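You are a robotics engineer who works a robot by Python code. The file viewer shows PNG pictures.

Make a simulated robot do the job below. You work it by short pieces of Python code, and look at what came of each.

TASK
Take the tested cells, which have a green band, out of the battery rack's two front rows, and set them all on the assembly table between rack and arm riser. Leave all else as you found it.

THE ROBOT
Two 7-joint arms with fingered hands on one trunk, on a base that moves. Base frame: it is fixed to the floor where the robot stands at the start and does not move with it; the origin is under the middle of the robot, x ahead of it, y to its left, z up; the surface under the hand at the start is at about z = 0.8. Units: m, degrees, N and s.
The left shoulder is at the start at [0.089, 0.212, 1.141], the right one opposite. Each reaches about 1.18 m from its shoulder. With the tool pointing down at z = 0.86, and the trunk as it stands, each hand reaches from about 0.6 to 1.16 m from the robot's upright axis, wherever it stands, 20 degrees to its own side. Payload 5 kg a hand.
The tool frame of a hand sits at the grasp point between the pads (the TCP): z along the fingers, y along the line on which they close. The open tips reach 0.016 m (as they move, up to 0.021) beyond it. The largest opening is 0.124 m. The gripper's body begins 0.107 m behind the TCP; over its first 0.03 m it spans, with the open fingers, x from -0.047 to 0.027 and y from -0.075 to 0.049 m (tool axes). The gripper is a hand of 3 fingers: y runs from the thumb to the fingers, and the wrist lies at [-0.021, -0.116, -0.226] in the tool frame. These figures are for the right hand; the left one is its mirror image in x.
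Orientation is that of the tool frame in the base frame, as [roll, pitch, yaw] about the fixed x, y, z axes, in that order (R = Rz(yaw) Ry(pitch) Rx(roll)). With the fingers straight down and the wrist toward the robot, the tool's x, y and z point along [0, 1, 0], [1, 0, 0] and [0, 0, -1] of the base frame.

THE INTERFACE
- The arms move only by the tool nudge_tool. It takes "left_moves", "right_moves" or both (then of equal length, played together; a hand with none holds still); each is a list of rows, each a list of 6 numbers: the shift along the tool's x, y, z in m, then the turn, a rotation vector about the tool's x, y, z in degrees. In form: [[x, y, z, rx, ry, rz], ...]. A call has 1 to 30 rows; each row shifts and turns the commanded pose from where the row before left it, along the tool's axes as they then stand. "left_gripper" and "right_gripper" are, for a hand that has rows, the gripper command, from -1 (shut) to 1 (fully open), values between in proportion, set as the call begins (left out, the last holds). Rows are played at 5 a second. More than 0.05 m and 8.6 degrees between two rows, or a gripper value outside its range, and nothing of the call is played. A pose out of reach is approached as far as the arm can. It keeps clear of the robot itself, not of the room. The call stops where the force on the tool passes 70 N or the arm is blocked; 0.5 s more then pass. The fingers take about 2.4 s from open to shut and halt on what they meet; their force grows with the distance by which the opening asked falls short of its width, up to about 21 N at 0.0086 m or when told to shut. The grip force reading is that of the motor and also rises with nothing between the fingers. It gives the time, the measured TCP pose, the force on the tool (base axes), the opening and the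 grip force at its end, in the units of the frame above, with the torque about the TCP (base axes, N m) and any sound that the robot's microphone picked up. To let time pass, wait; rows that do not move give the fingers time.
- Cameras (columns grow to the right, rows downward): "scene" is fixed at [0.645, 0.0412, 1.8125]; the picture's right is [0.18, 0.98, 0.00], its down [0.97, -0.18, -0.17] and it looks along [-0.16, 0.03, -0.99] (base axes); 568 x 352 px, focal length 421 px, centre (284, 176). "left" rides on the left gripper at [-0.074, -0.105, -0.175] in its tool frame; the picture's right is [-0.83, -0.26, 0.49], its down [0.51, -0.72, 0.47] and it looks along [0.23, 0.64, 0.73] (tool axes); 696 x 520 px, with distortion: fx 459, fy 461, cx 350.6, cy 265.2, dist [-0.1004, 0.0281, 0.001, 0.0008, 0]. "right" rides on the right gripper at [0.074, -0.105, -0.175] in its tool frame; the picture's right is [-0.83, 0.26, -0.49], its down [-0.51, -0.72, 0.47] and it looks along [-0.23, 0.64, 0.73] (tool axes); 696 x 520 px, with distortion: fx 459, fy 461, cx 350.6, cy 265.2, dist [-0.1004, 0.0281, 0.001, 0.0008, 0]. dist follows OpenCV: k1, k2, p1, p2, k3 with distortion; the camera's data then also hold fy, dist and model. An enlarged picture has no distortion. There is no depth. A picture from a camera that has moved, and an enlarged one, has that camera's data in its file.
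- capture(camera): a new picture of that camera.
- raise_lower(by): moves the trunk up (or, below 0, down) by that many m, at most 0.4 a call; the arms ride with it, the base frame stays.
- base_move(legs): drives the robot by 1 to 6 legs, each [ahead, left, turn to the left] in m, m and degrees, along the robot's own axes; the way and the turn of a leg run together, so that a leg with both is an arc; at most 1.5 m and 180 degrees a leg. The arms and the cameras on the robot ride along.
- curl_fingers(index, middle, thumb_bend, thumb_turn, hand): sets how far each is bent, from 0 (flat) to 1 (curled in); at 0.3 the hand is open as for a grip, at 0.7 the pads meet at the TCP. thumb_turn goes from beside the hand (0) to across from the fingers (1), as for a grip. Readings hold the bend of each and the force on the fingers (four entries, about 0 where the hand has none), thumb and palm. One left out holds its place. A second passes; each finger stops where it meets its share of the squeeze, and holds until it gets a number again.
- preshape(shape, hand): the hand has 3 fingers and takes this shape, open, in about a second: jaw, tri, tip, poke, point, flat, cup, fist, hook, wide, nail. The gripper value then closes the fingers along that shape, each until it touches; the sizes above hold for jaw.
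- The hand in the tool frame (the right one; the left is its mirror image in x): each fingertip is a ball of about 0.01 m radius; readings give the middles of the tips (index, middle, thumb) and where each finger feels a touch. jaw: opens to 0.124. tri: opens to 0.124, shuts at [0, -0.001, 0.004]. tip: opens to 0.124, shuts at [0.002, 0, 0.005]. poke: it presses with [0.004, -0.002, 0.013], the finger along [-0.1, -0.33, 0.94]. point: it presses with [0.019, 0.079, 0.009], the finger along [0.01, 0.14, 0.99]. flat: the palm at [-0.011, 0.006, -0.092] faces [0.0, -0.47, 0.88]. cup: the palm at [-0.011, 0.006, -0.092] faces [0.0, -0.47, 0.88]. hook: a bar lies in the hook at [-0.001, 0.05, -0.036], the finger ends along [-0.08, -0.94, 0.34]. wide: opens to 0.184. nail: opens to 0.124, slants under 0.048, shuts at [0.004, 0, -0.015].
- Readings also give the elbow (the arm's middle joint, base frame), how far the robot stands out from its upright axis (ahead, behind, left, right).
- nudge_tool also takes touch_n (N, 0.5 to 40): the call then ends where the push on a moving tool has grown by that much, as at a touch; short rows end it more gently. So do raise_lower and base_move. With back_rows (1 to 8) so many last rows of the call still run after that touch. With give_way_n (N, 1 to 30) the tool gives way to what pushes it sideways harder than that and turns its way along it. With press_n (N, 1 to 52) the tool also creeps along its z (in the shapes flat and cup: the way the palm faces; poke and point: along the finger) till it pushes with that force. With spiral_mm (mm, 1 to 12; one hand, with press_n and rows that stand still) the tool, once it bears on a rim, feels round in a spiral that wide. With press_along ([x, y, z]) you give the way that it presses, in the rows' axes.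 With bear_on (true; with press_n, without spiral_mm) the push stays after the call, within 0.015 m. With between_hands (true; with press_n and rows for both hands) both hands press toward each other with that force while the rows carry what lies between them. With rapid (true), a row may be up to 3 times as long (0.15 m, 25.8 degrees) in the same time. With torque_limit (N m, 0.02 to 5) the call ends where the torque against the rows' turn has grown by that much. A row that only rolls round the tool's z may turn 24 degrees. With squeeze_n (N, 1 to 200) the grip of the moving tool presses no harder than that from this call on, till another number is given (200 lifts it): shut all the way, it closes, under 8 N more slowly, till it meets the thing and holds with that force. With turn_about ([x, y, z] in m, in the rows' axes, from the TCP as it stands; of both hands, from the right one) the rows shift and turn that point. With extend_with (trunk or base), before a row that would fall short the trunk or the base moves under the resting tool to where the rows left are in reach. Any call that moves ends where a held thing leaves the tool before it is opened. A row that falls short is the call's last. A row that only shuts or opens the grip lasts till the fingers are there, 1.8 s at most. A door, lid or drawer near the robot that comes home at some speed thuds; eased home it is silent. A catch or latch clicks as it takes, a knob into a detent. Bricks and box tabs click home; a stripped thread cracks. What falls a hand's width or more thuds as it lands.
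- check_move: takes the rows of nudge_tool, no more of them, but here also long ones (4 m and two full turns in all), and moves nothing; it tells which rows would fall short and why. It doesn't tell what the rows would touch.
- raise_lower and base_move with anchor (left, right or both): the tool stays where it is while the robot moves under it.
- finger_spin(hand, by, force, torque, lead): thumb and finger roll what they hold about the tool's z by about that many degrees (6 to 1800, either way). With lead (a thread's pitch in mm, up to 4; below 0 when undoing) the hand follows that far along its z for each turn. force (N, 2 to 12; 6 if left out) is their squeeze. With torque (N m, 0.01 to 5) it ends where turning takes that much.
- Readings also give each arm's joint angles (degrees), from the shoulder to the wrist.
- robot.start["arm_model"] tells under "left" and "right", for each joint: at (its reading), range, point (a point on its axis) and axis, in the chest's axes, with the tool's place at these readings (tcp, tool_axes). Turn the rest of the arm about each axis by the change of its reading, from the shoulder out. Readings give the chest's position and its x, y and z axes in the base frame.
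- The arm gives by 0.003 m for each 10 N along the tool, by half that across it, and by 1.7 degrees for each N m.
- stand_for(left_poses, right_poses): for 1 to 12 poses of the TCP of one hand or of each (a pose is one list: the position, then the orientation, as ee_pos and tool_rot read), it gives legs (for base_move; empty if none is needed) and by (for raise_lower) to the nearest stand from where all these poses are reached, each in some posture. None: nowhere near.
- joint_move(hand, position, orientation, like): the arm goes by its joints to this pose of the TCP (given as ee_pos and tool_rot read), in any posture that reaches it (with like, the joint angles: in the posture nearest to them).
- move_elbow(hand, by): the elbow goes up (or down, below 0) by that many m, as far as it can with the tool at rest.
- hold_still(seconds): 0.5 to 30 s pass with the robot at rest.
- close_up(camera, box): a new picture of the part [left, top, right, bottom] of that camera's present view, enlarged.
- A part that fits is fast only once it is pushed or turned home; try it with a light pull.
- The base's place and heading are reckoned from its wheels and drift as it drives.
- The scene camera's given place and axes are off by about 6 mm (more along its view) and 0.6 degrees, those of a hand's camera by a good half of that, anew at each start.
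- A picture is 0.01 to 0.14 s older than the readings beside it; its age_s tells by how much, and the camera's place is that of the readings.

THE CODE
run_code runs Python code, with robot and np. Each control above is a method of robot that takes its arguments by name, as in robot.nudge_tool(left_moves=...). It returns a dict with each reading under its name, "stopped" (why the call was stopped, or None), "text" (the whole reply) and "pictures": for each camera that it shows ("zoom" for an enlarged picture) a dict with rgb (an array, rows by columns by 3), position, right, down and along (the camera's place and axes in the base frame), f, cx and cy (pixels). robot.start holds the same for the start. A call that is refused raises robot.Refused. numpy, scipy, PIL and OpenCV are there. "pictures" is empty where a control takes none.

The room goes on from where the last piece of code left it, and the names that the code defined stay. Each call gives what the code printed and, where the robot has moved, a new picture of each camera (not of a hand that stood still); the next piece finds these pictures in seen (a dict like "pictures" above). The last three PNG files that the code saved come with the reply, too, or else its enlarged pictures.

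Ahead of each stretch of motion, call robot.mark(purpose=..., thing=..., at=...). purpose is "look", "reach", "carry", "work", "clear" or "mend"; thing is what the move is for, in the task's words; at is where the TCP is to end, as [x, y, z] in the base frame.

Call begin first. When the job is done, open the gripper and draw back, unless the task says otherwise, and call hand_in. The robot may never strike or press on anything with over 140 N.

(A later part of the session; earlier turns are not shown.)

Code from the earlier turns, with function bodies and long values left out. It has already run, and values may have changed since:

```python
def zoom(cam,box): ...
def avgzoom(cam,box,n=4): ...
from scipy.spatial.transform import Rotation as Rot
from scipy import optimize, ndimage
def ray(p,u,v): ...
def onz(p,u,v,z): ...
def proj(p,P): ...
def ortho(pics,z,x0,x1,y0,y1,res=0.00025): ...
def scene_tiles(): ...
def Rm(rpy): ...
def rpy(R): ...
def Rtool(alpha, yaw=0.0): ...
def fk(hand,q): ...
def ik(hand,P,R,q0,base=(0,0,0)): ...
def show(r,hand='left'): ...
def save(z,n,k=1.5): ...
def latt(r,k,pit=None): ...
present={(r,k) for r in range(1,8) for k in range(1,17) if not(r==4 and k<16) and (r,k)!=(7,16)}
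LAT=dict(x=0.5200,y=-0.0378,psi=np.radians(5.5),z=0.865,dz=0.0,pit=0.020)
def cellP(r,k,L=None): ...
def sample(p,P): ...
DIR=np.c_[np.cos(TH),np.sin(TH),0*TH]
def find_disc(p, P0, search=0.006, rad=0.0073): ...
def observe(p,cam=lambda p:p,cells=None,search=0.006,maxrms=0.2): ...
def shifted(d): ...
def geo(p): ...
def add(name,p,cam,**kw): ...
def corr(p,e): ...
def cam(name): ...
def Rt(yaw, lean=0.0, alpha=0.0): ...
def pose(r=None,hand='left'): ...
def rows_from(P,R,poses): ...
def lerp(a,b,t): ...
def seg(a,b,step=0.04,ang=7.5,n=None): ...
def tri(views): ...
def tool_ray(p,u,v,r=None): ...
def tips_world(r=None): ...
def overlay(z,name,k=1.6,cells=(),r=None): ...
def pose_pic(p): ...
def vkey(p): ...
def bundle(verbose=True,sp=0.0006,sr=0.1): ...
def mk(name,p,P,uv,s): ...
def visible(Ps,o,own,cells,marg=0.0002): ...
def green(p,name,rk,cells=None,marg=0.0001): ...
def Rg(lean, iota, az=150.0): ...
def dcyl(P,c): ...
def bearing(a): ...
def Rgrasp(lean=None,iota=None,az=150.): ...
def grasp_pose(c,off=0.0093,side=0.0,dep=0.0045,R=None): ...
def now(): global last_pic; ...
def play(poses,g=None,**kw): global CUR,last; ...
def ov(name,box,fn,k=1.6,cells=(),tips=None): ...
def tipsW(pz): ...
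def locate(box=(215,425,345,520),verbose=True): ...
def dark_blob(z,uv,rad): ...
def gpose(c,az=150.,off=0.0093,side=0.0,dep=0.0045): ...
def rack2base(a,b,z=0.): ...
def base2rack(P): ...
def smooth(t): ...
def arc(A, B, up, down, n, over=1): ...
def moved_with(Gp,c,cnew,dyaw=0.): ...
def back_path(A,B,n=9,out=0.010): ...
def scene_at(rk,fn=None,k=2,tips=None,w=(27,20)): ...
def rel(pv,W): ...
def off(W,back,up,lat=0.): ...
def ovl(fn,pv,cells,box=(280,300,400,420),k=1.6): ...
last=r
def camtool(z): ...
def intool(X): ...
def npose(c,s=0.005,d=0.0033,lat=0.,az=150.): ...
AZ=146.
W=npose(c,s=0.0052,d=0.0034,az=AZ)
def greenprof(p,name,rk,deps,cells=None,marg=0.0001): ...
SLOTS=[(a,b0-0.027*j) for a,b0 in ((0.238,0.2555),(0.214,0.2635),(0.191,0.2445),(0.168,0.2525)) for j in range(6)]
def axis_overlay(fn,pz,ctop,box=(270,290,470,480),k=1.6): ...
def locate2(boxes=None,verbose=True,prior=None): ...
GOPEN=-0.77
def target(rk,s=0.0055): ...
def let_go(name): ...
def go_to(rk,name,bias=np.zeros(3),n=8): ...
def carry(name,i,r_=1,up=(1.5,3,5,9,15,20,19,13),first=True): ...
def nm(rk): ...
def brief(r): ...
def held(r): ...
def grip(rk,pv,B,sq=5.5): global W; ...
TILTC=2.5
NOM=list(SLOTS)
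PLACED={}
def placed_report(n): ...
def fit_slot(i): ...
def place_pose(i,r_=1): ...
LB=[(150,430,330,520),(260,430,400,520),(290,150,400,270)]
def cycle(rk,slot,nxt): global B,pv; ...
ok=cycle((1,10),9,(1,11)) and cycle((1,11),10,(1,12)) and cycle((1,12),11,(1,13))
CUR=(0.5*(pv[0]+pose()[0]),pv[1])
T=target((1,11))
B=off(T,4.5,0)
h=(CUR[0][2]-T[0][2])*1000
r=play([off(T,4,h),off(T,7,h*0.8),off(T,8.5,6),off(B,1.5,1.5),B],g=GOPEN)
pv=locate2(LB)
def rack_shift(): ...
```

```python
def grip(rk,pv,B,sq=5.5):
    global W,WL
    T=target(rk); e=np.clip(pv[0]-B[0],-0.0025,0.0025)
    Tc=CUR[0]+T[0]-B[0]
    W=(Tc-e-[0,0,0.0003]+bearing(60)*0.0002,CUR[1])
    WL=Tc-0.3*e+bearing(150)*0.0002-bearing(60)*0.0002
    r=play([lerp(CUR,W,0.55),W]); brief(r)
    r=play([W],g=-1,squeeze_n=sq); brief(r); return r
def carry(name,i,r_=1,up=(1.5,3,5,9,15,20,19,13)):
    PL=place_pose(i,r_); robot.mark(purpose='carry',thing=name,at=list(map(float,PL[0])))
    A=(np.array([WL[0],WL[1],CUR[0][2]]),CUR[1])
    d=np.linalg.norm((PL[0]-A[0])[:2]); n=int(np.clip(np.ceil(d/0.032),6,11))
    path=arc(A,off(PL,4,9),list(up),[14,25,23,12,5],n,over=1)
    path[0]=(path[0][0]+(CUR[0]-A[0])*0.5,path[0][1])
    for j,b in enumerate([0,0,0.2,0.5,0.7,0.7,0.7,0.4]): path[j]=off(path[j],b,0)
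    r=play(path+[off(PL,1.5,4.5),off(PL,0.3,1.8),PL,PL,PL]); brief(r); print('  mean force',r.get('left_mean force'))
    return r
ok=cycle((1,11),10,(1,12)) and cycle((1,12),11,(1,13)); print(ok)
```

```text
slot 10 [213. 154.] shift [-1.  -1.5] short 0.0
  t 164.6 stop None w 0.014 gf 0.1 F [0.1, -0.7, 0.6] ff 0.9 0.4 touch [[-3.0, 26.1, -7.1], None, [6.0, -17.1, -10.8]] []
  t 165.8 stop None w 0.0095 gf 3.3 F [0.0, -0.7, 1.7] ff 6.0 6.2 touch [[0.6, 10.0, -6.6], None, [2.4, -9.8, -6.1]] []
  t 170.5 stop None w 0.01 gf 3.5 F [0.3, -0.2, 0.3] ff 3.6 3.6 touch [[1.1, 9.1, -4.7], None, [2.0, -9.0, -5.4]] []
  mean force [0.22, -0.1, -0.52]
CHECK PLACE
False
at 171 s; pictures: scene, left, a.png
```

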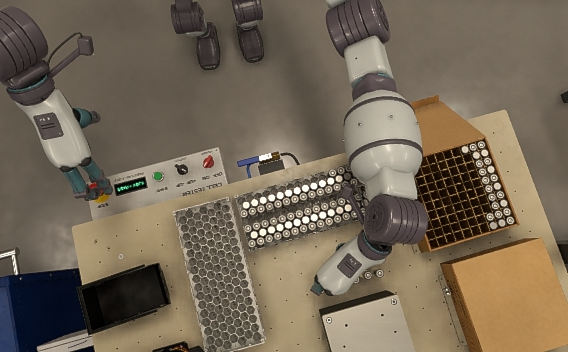

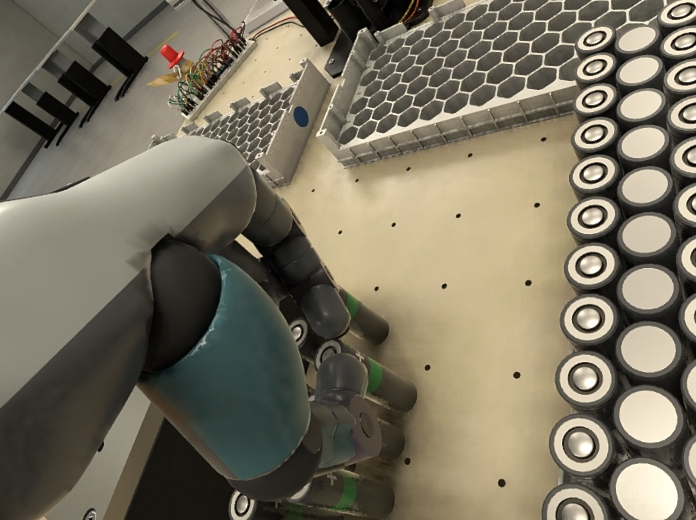

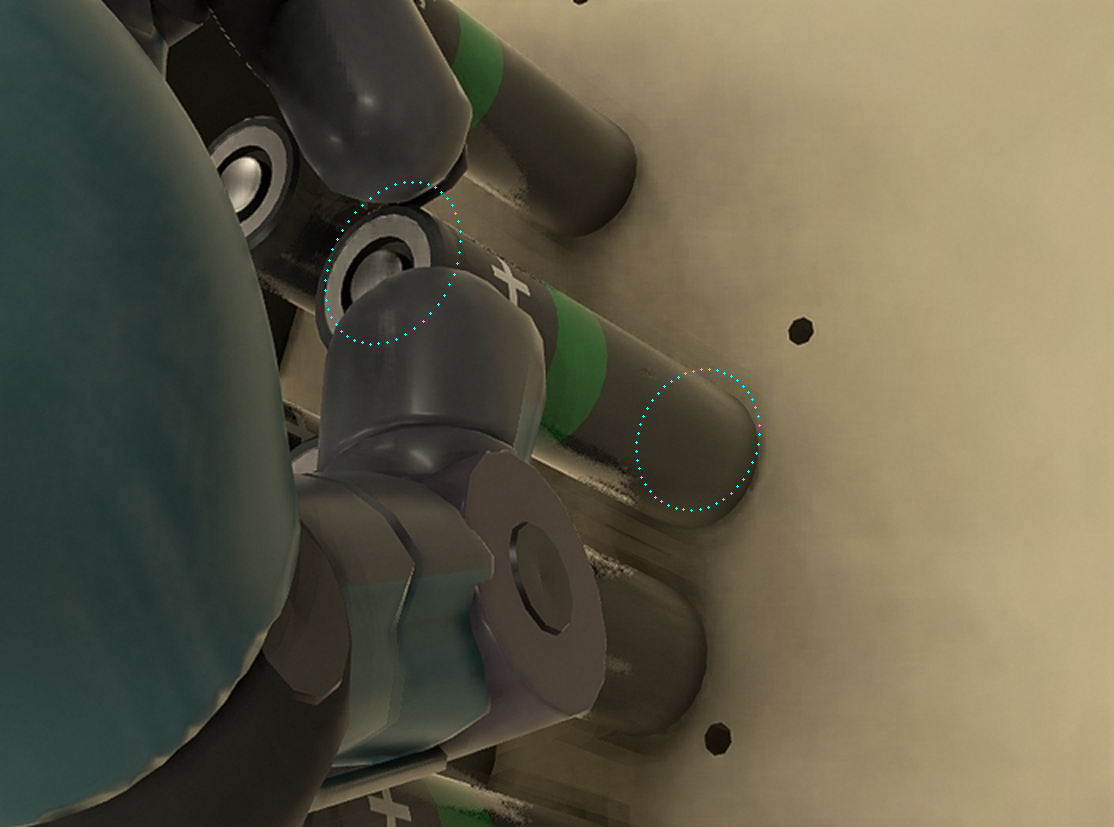

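```python
PLZ=-0.0040
def place_pose(i,r_=1):
    top=rack2base(*SLOTS[i],LAT['z']+(LAT['dz'] if r_==2 else 0)+PLZ)
    T=npose(top,s=0.0055,d=0.0026,lat=-0.0003,az=AZ); piv=top-[0,0,0.0037]
    D=Rot.from_rotvec(bearing(AZ-90)*np.radians(TILTC)).as_matrix()
    if (D@np.array([0,0,-1.]))@bearing(AZ)>0: D=D.T
    return piv+D@(T[0]-piv),D@T[1]
def finish(rk,slot,nxt,r):
    global pv,B
    for j in range(2):
        if held(r) and r['left_mean force'][2]<-0.33:
            D=off(CUR,0,-1.0); r=play([D,D,D,D]); print('  1 mm lower, mean force',r.get('left_mean force'))
    if not held(r) or r['left_mean force'][2]<-0.33: print('CHECK PLACE'); return False
    brief(let_go(nm(rk)))
    if nxt is None: return True
    r,B=go_to(nxt,nm(nxt)); brief(r)
    pv=locate2(LB); print('minus wanted: in,lat,z',rel(pv,B)[0])
    _=ovl('b',pv,[nxt],box=(255,240,415,420))
    save(placed_report(slot+1),'c',1.5); return len(PLACED)==slot+1
def cycle(rk,slot,nxt):
    fit_slot(slot)
    r=grip(rk,pv,B)
    if not held(r) and not(r['left_width']>0.008 and min(r['left_finger forces'][0],r['left_finger forces'][4])>2) or r['left_width']>0.0135:
        print('NO HOLD'); _=ovl('a',locate2(LB),[rk],box=(255,260,395,420)); return False
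    present.discard(rk); r=carry(nm(rk),slot,rk[0])
    pz=now(); axis_overlay('a',pz,rack2base(*SLOTS[slot],0.8655))
    return finish(rk,slot,nxt,r)
ok=finish((1,11),10,(1,12),last) and cycle((1,12),11,(1,13)); print(ok)
```

```text
1 mm lower, mean force [-0.37, -0.02, 1.37]
  t 173.2 stop None w 0.0143 gf 0.0 F [0.5, -0.9, -1.0] ff 0.1 0.1 touch [] []
  t 175.6 stop None w 0.0143 gf 0.0 F [0.6, -0.3, 0.7] ff 0.1 0.1 touch [] []
locate [4, 0, 10] shift [-1.3  0.3 -0.2] sd [0.1  0.09 0.1 ] res 0.69
minus wanted: in,lat,z [-0.7 -0.4 -0.2]
placed 11 of 11 last off (a,b) mm: (-1.2, 2.0)
slot 11 [212.5 128. ] shift [-1.5 -0.5] short 0.0
  t 176.4 stop None w 0.0144 gf 0.0 F [-1.9, -0.3, 0.4] ff 1.1 1.0 touch [[-3.0, 26.2, -8.5], None, [6.3, -17.6, -11.8]] []
  t 177.6 stop None w 0.0119 gf 5.6 F [-1.2, -0.8, 2.0] ff 4.9 6.3 touch [[0.2, 10.0, -6.4], None, [2.7, -11.2, -6.5]] []
  t 182.5 stop None w 0.0112 gf 2.8 F [-0.5, 0.3, 0.8] ff 3.3 3.1 touch [[1.2, 9.0, -5.7], None, [2.0, -8.3, -6.3]] []
  mean force [0.02, -0.28, 1.14]
  t 183.7 stop None w 0.0139 gf 0.0 F [-0.5, -0.6, -0.2] ff 0.0 0.1 touch [] []
  t 186.2 stop None w 0.0137 gf 0.0 F [-0.8, 0.1, 0.1] ff 0.0 0.0 touch [] []
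locate [2, 0, 10] shift [-1.2 -0.9 -0.1] sd [0.13 0.11 0.13] res 0.88
minus wanted: in,lat,z [-1.3 -2.   0.1]
placed 12 of 12 last off (a,b) mm: (3.2, -2.2)
True
at 186 s; pictures: scene, left, a.png, b.png, c.png
```

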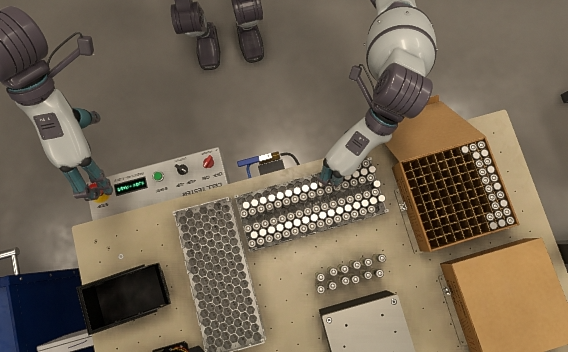

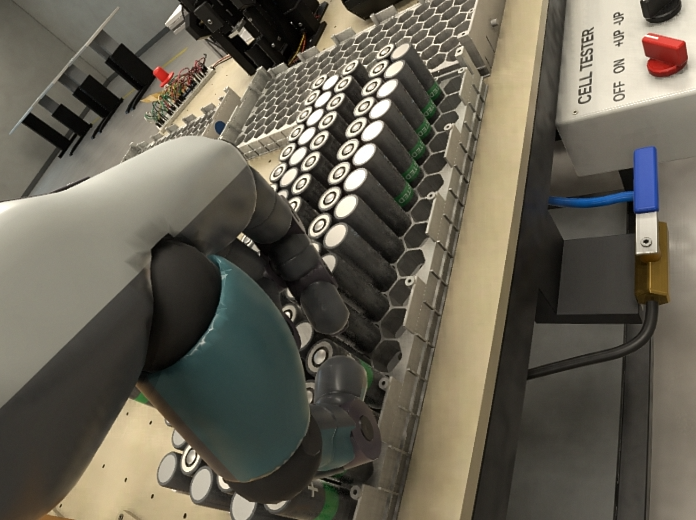

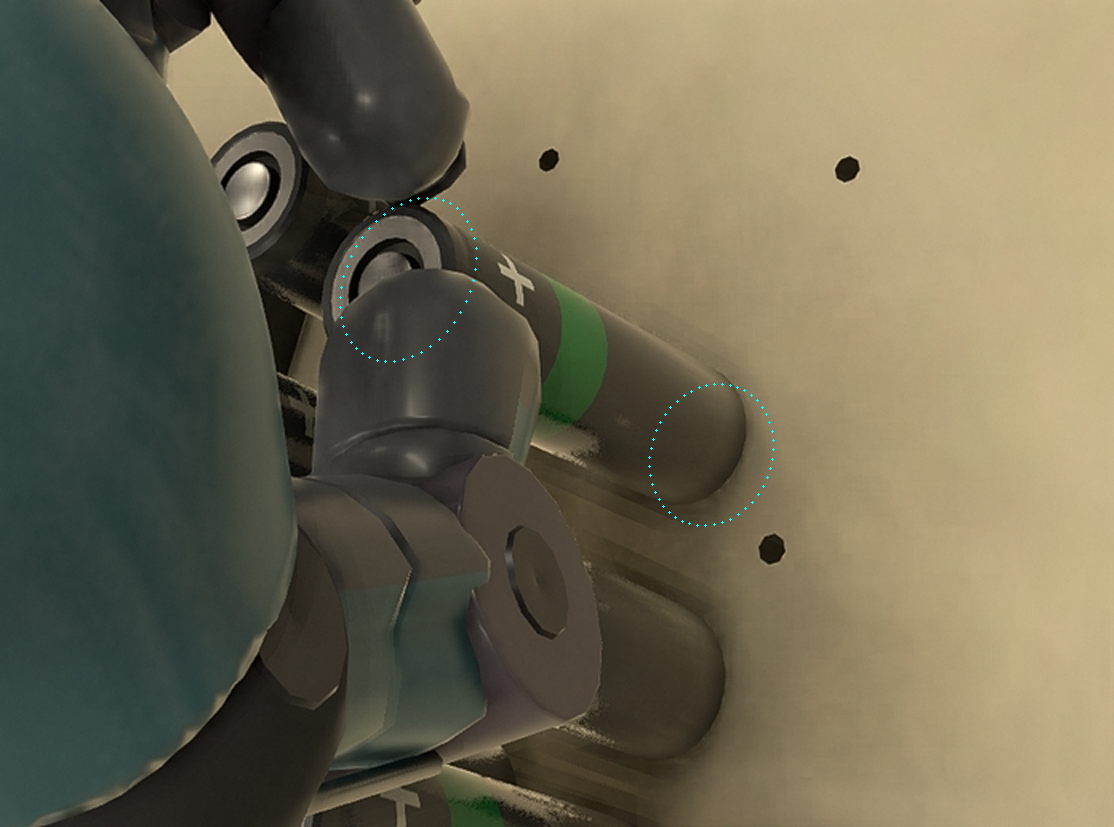

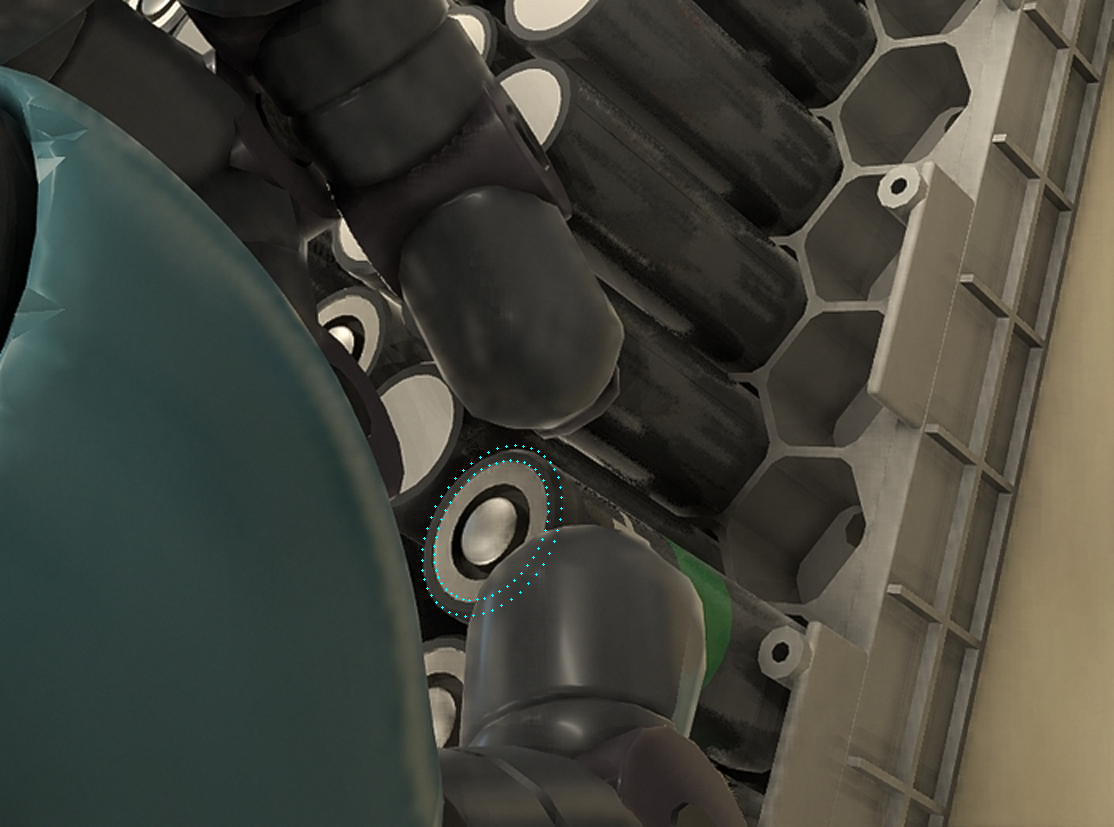

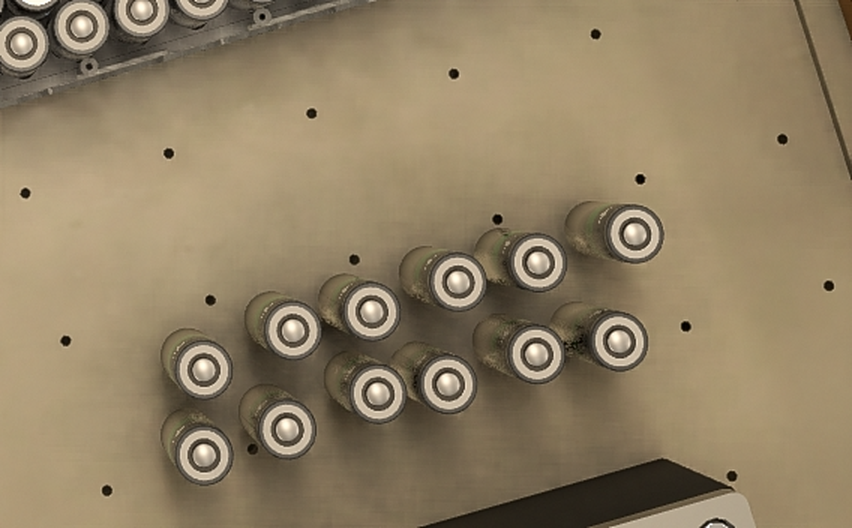

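```python
def grip(rk,pv,B,sq=5.5):
    global W,WL
    T=target(rk); e=np.clip(pv[0]-B[0],-0.0025,0.0025)
    Tc=CUR[0]+T[0]-B[0]
    W=(Tc-e-[0,0,0.0003]+bearing(60)*0.0002,CUR[1])
    r=play([lerp(CUR,W,0.55),W]); brief(r)
    p2=locate2(LB,verbose=False); d=rel(p2,T)[0]; print('  at the cell: in,lat,z',d)
    fix=bearing(60)*(-d[0]-0.2 if d[0]<-0.7 else 0)+bearing(150)*(-d[1]*0.8 if abs(d[1])>0.8 else 0)+np.array([0,0,-d[2]+0.3 if d[2]>0.9 else 0])
    e2=p2[0]-T[0]-(W[0]-Tc)
    WL=Tc-0.45*e2+bearing(150)*0.0002-bearing(60)*0.0001
    if np.any(fix):
        W=(W[0]+fix/1000,W[1]); r=play([W]); print('  trimmed by',np.round(fix,1))
    r=play([W],g=-1,squeeze_n=sq); brief(r); return r
rack_shift()
ok=cycle((1,13),12,(1,14)); print(ok)
```

```text
rack off mm 19 [1.28 0.47 0.  ]
  rack off mm 22 [1.12 0.4  0.  ]
slot 12 [188.5 244.5] shift [-2.5  0. ] short 0.0
  t 187.0 stop None w 0.014 gf 0.2 F [-1.9, -0.3, 0.0] ff 0.1 2.0 touch [None, None, [5.5, -16.7, -9.8]] []
  at the cell: in,lat,z [0.4 1.3 1.9]
  trimmed by [-0.6  0.8 -1.6]
  t 188.9 stop None w 0.0112 gf 5.2 F [-1.3, -1.9, 1.1] ff 5.5 8.2 touch [[0.5, 9.7, -6.7], None, [1.8, -12.0, -7.7]] []
  t 193.4 stop None w 0.0104 gf 2.7 F [-0.2, 0.4, 0.8] ff 3.3 3.2 touch [[0.7, 8.7, -6.6], None, [1.9, -8.6, -5.6]] []
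  mean force [-0.5, -0.09, 0.41]
  t 194.8 stop None w 0.0153 gf 0.0 F [-0.1, -0.4, 0.4] ff 0.0 0.0 touch [] []
  t 197.2 stop None w 0.0153 gf 0.0 F [0.5, -0.8, 0.4] ff 0.0 0.1 touch [] []
locate [0, 0, 10] shift [-1.5 -1.6 -0.4] sd [0.59 0.39 0.55] res 0.61
minus wanted: in,lat,z [-1.3 -1.   0.4]
placed 13 of 13 last off (a,b) mm: (0.3, 1.3)
True
at 197 s; pictures: scene, left, a.png, b.png, c.png
```

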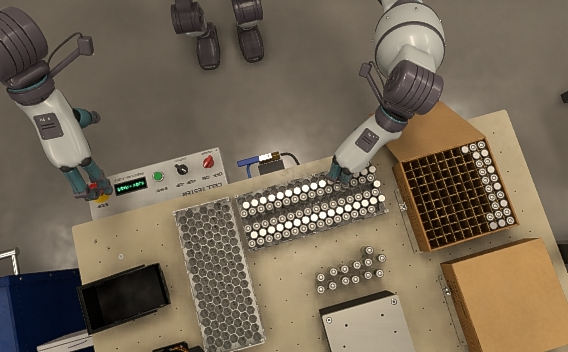

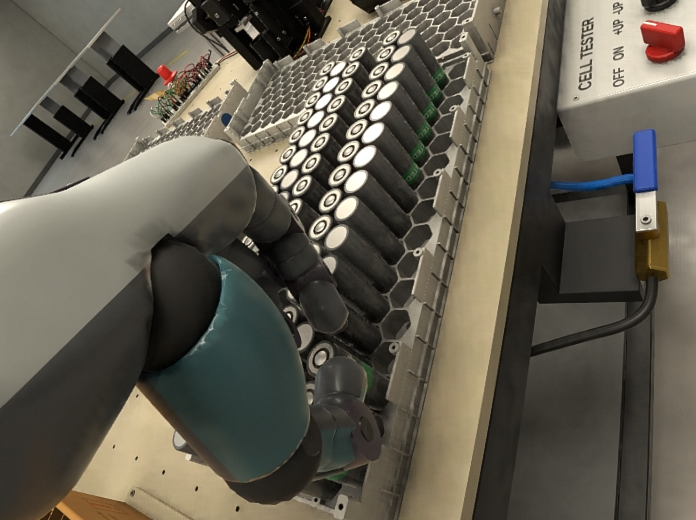

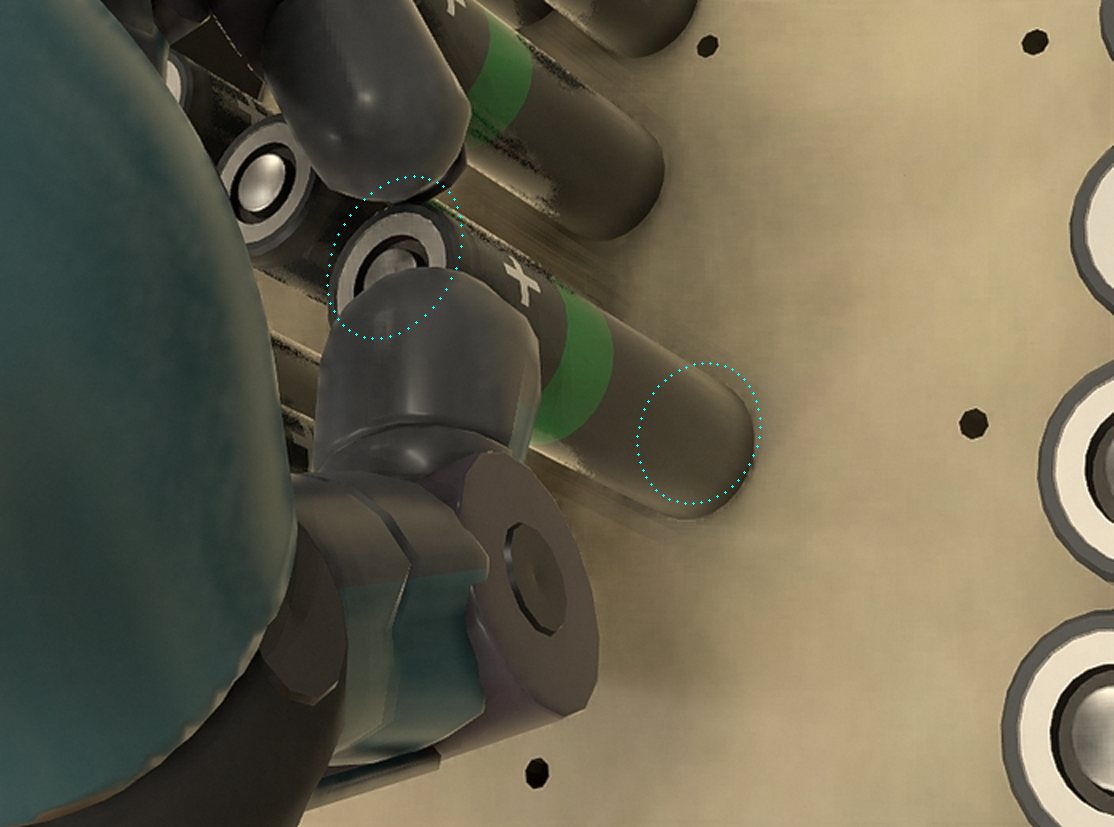

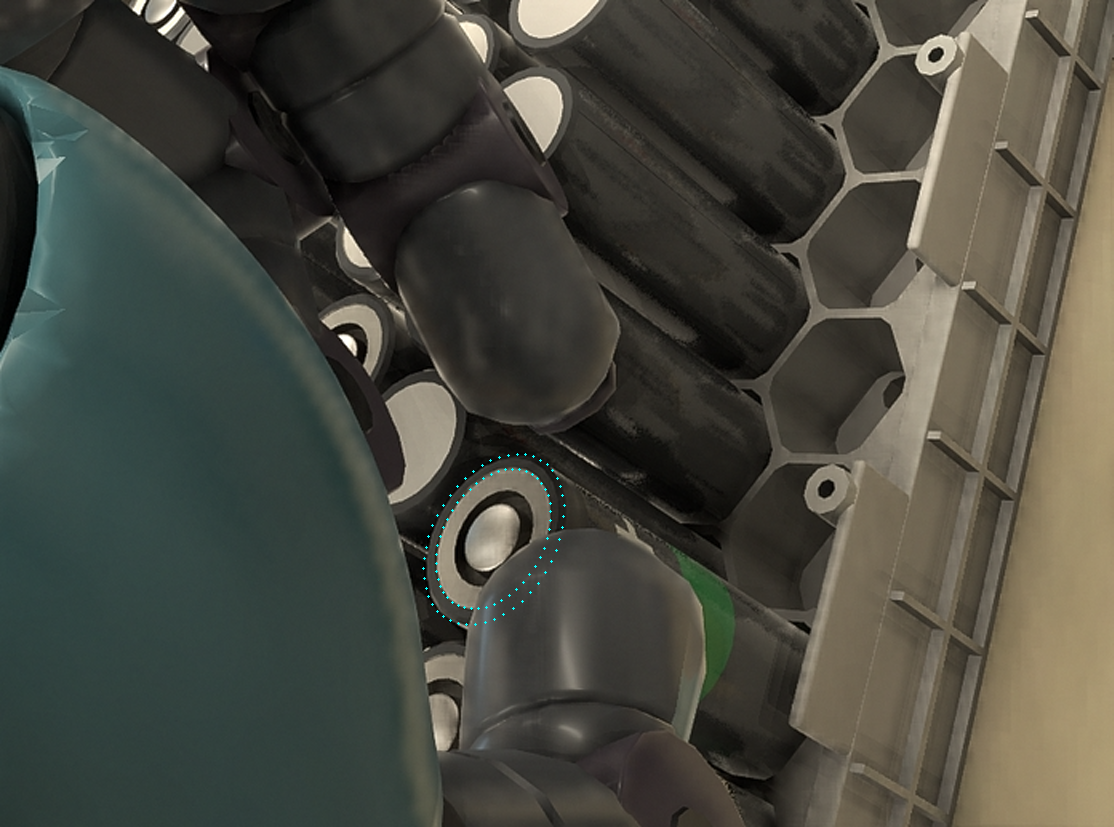

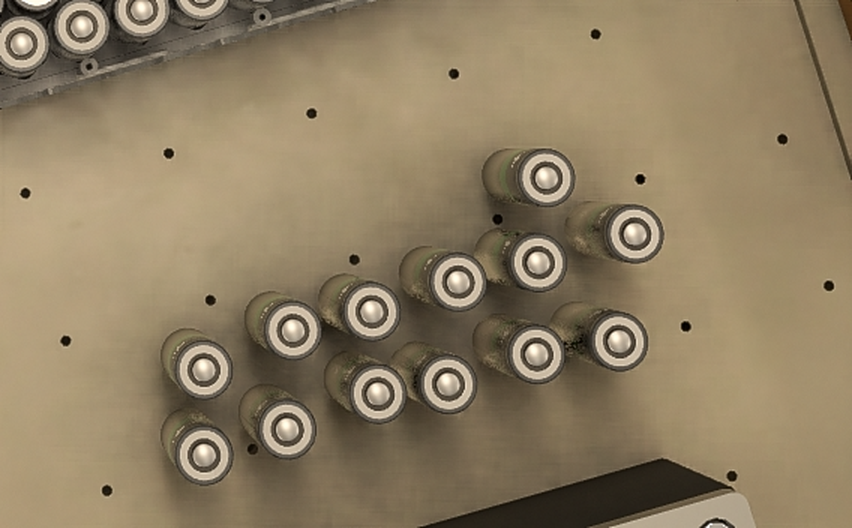

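```python
def part_disc(q,P0,rad=0.00745):
    c=P0.copy()
    for it in range(3):
        rr=np.arange(rad-0.0012,rad+0.0012,0.00005); v,ok=sample(q,c+DIR[:,None]*rr[None,:,None]); hi=v[:,:6].mean(1); lo=v[:,-6:].mean(1)
        good=ok.all(1)&(hi>1.5*lo)&(hi-lo>20)
        if good.sum()<18: return None
        re=rr[0]+np.clip((v-lo[:,None])/np.maximum(hi-lo,1)[:,None],0,1).mean(1)*(rr[-1]-rr[0])
        f=optimize.least_squares(lambda x:(DIR[good,:2]@x+rad-re[good])*1000,[0,0],loss='cauchy',f_scale=0.1); c[:2]+=f.x
    return (c,good.sum()) if np.median(np.abs(f.fun))<0.12 else None
OWN=[None]
def locate2(boxes=None,verbose=True):
    zs=[zoom('left',list(b)) for b in (boxes or LB)]; P,R=pose_pic(zs[0]); q0s=[cam('left')(z) for z in zs]; e=np.zeros(6)
    zo=zoom('left',[285,315,375,395]); qo=cam('left')(zo); own=None
    def moved(q0,e):
        q=dict(q0); D=Rot.from_rotvec(e[3:]).as_matrix(); q['position']=P+e[:3]+D@(q0['position']-P)
        for k in('right','down','along'): q[k]=D@q0[k]
        return q
    for it,search in enumerate((0.004,0.0015)):
        obs=[observe(z,lambda p:moved(q0,e),cells=present,search=search,maxrms=0.2) for z,q0 in zip(zs,q0s)]
        dat=[(q0,np.array([cellP(*o[0]) for o in ob]),np.array([o[1] for o in ob])) for q0,ob in zip(q0s,obs) if ob]
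        if it:
            rk=min(present,key=lambda c:np.linalg.norm(target(c)[0]-P-bearing(60)*0.002)); q=moved(qo,e); own=part_disc(q,cellP(*rk))
            if own: dat.append((qo,np.array([cellP(*rk)]*2),np.array([proj(q,own[0])[0]]*2)))
        if sum(len(o) for o in obs)<2: print('few cells'); return P,R
        def f(x):
            res=[]
            for q0,Pc,uv in dat:
                q=moved(q0,x); d=(Pc-q['position'])@q['along']; res.append(((proj(q,Pc)-uv)*d[:,None]/q['f']/0.0001).ravel())
            return np.r_[np.concatenate(res),x[:3]/0.0012,x[3:]/np.radians(0.15)]
        s=optimize.least_squares(f,e,x_scale=0.001,loss='cauchy',f_scale=2); e=s.x
    sd=np.sqrt(np.diag(np.linalg.inv(s.jac.T@s.jac)))
    if verbose: print('locate',[len(o) for o in obs],'own',own and own[1],'shift',np.round(e[:3]*1000,1),'sd',np.round(sd[:3]*1000,2),'res',np.round(np.median(np.abs(s.fun[:-6])),2))
    return P+e[:3],Rot.from_rotvec(e[3:]).as_matrix()@R
LB=[(150,430,330,520),(290,150,400,270),(290,60,420,165)]
pv=locate2(); print(rel(pv,B))
ok=cycle((1,14),13,(1,15)); print(ok)
```

```text
locate [0, 10, 24] own 37 shift [-2.8 -1.1  0.8] sd [0.21 0.11 0.19] res 0.88
(array([-2.1, -2.3,  1.6]), array([0.2 , 0.02, 0.11]))
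slot 13 [187.5 218. ] shift [-3.5  0.5] short 0.0
  t 197.9 stop None w 0.0152 gf 0.1 F [-2.7, -1.6, 1.5] ff 2.4 2.0 touch [[-2.5, 26.4, -8.0], None, [5.8, -18.4, -12.4]] []
  at the cell: in,lat,z [-0.3  0.   0.3]
  t 199.1 stop None w 0.0116 gf 5.3 F [-3.1, 0.1, 3.0] ff 7.4 7.8 touch [[-0.9, 13.6, -6.7], None, [2.1, -11.8, -6.9]] []
  t 203.6 stop None w 0.0106 gf 3.6 F [-0.5, 0.2, 0.7] ff 3.9 3.9 touch [[0.8, 7.7, -5.9], None, [0.8, -9.8, -5.6]] []
  mean force [0.22, -0.08, 0.59]
  t 205.0 stop None w 0.0139 gf 0.1 F [0.3, -1.7, -0.5] ff 0.0 0.0 touch [] []
  t 207.2 stop None w 0.0139 gf 0.0 F [-0.2, 0.4, -0.3] ff 0.0 0.1 touch [] []
locate [0, 10, 24] own 34 shift [-2.2 -0.3 -0. ] sd [0.2  0.09 0.18] res 0.82
minus wanted: in,lat,z [-1.1 -1.1  1.9]
placed 14 of 14 last off (a,b) mm: (1.9, -0.9)
True
at 207 s; pictures: scene, left, a.png, b.png, c.png
```

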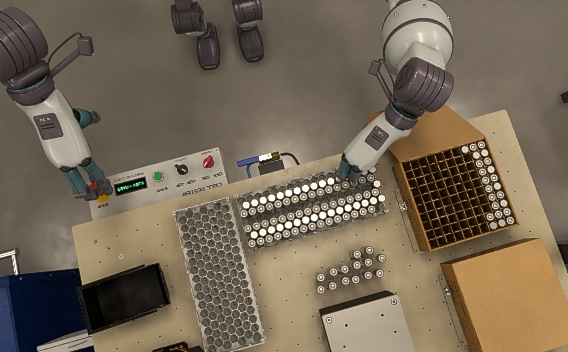

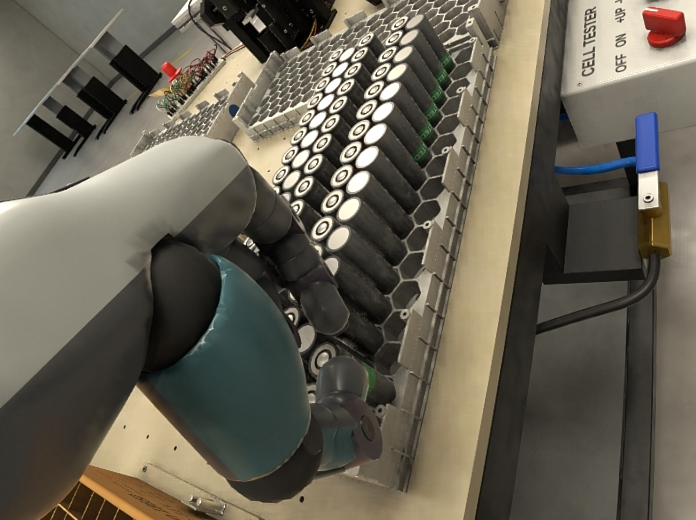

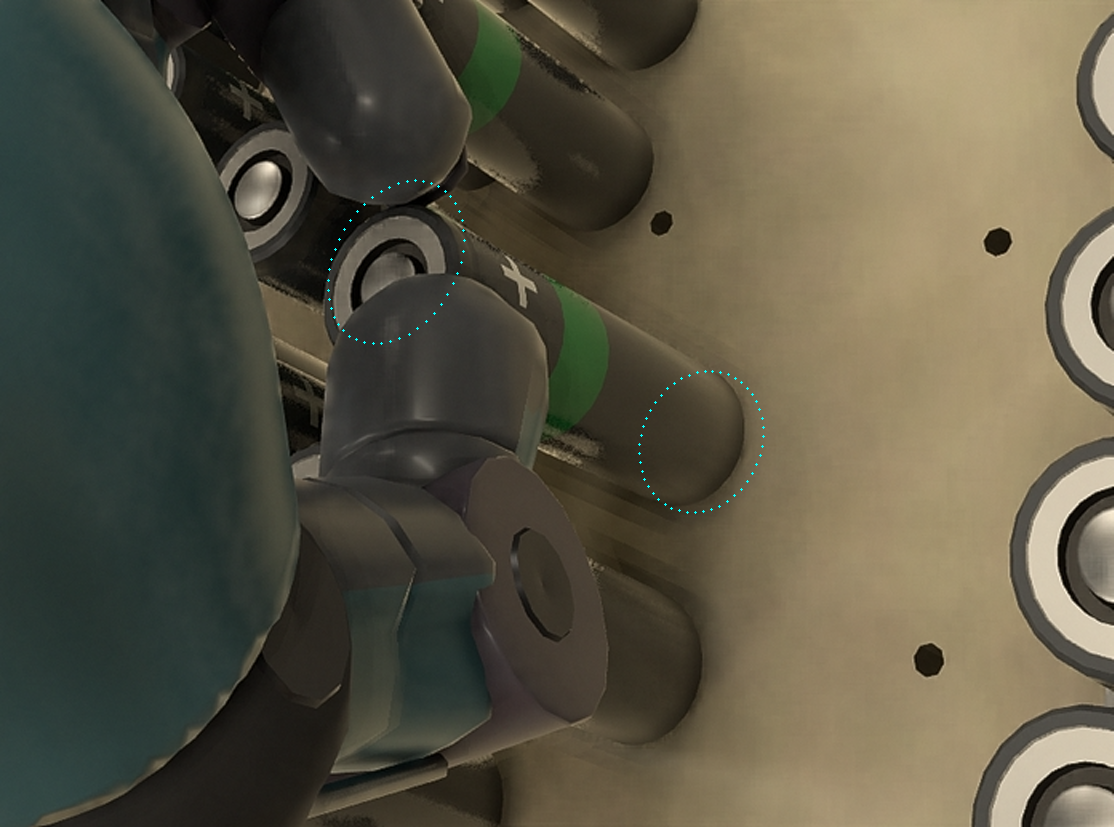

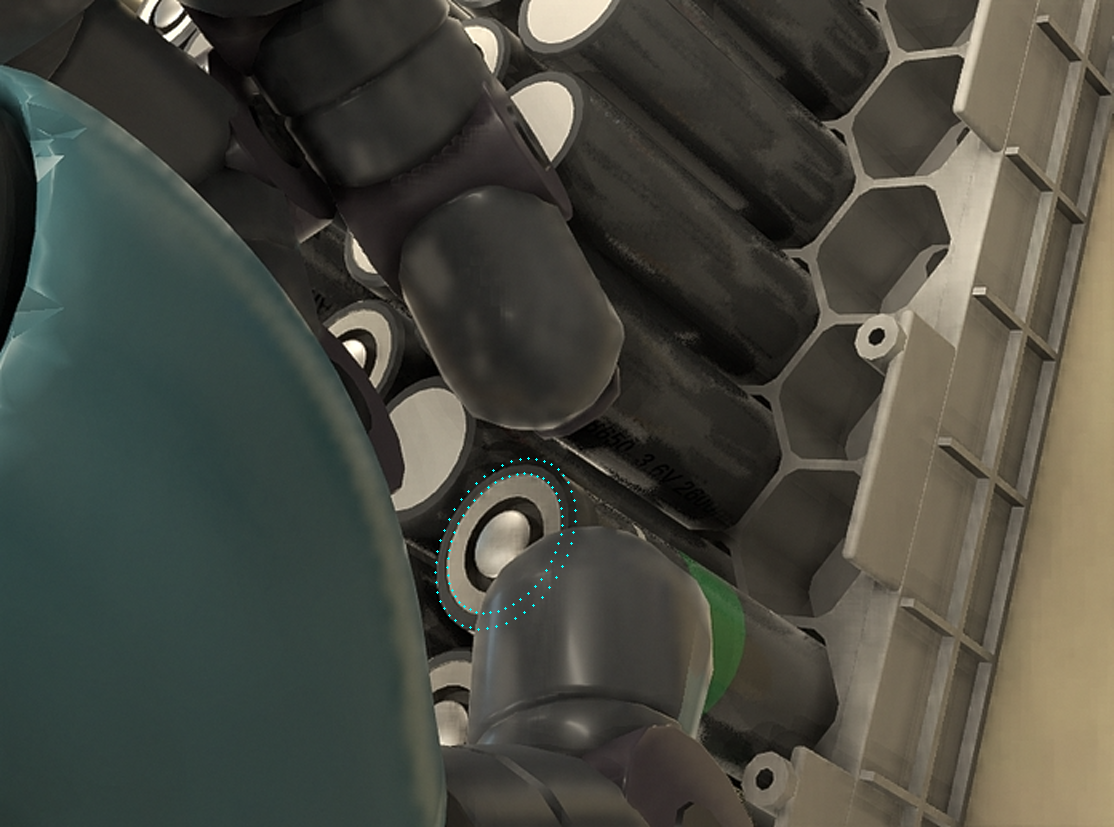

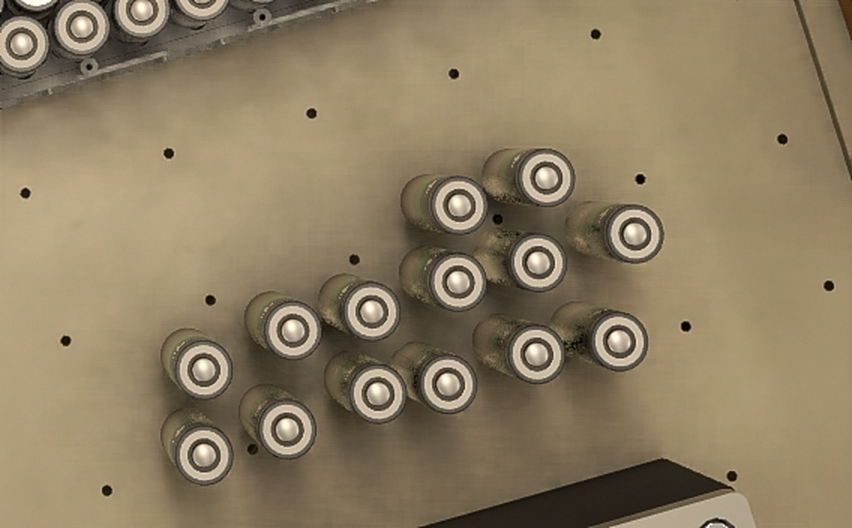

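```python
LB=[(150,430,330,520),(290,150,400,270)]
pv=locate2(); print(rel(pv,B))
ok=cycle((1,15),14,(1,16)); print(ok)
if ok:
    ROW2=zoom('left',[320,10,480,400]); save(ROW2,'d',1.6)
    ok=cycle((1,16),15,(2,1)); print(ok)
```

```text
locate [0, 11] own 34 shift [-1.6 -0.5 -0.6] sd [0.3  0.12 0.29] res 0.59
(array([-0.7, -0.5,  1.3]), array([-0.15,  0.02,  0.12]))
slot 14 [188.5 190.5] shift [-2.5  0. ] short 0.0
  t 208.1 stop None w 0.0144 gf 0.1 F [-1.9, 0.3, 2.1] ff 2.0 1.1 touch [[-3.6, 27.5, -7.8], None, [6.2, -17.9, -12.8]] []
  at the cell: in,lat,z [-0.3  0.1 -0.5]
  t 209.6 stop None w 0.013 gf 5.5 F [-1.4, -0.8, 1.0] ff 5.6 4.9 touch [[-0.5, 14.0, -6.8], None, [2.2, -10.3, -7.3]] []
  t 214.4 stop None w 0.011 gf 2.7 F [0.8, -0.7, 0.2] ff 3.2 3.2 touch [[0.2, 8.4, -5.8], None, [3.0, -8.9, -5.5]] []
  mean force [-0.3, 0.05, 0.47]
  t 215.7 stop None w 0.0141 gf 0.1 F [-0.2, -0.5, 0.5] ff 0.1 0.0 touch [] []
  t 218.0 stop None w 0.0141 gf 0.0 F [0.8, 0.3, -0.2] ff 0.0 0.1 touch [] []
locate [0, 10] own 37 shift [-1.6 -0.7 -1.8] sd [0.36 0.13 0.34] res 0.58
minus wanted: in,lat,z [-2.7 -1.5  0.4]
placed 15 of 15 last off (a,b) mm: (1.0, -0.7)
True
slot 15 [187.5 164. ] shift [-3.5  0.5] short 0.0
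  t 218.8 stop None w 0.0142 gf 0.1 F [-0.8, -0.6, 0.3] ff 1.5 0.0 touch [[-1.4, 23.9, -6.6], None, None] []
  at the cell: in,lat,z [0.1 0.1 0.4]
  t 220.0 stop None w 0.0094 gf 5.5 F [-0.3, -1.2, 0.8] ff 6.9 5.7 touch [[0.1, 10.7, -5.7], None, [2.4, -10.0, -6.0]] []
  t 224.9 stop None w 0.0103 gf 3.1 F [0.7, 0.3, 0.9] ff 3.8 3.8 touch [[1.4, 7.5, -6.4], None, [2.2, -10.0, -5.3]] []
  mean force [0.13, -0.12, 0.24]
  t 226.5 stop None w 0.0135 gf 0.2 F [-0.7, -0.4, 0.8] ff 0.0 0.0 touch [] []
  t 228.8 stop None w 0.0135 gf 0.1 F [0.3, -0.1, 0.0] ff 0.2 0.1 touch [] []
locate [3, 0] own None shift [ 0.3 -0.5  0. ] sd [0.87 0.23 0.67] res 0.6
minus wanted: in,lat,z [ 0.7 -2.1  0.7]
placed 16 of 16 last off (a,b) mm: (3.1, -0.2)
True
at 229 s; pictures: scene, left, a.png, b.png, c.png
```

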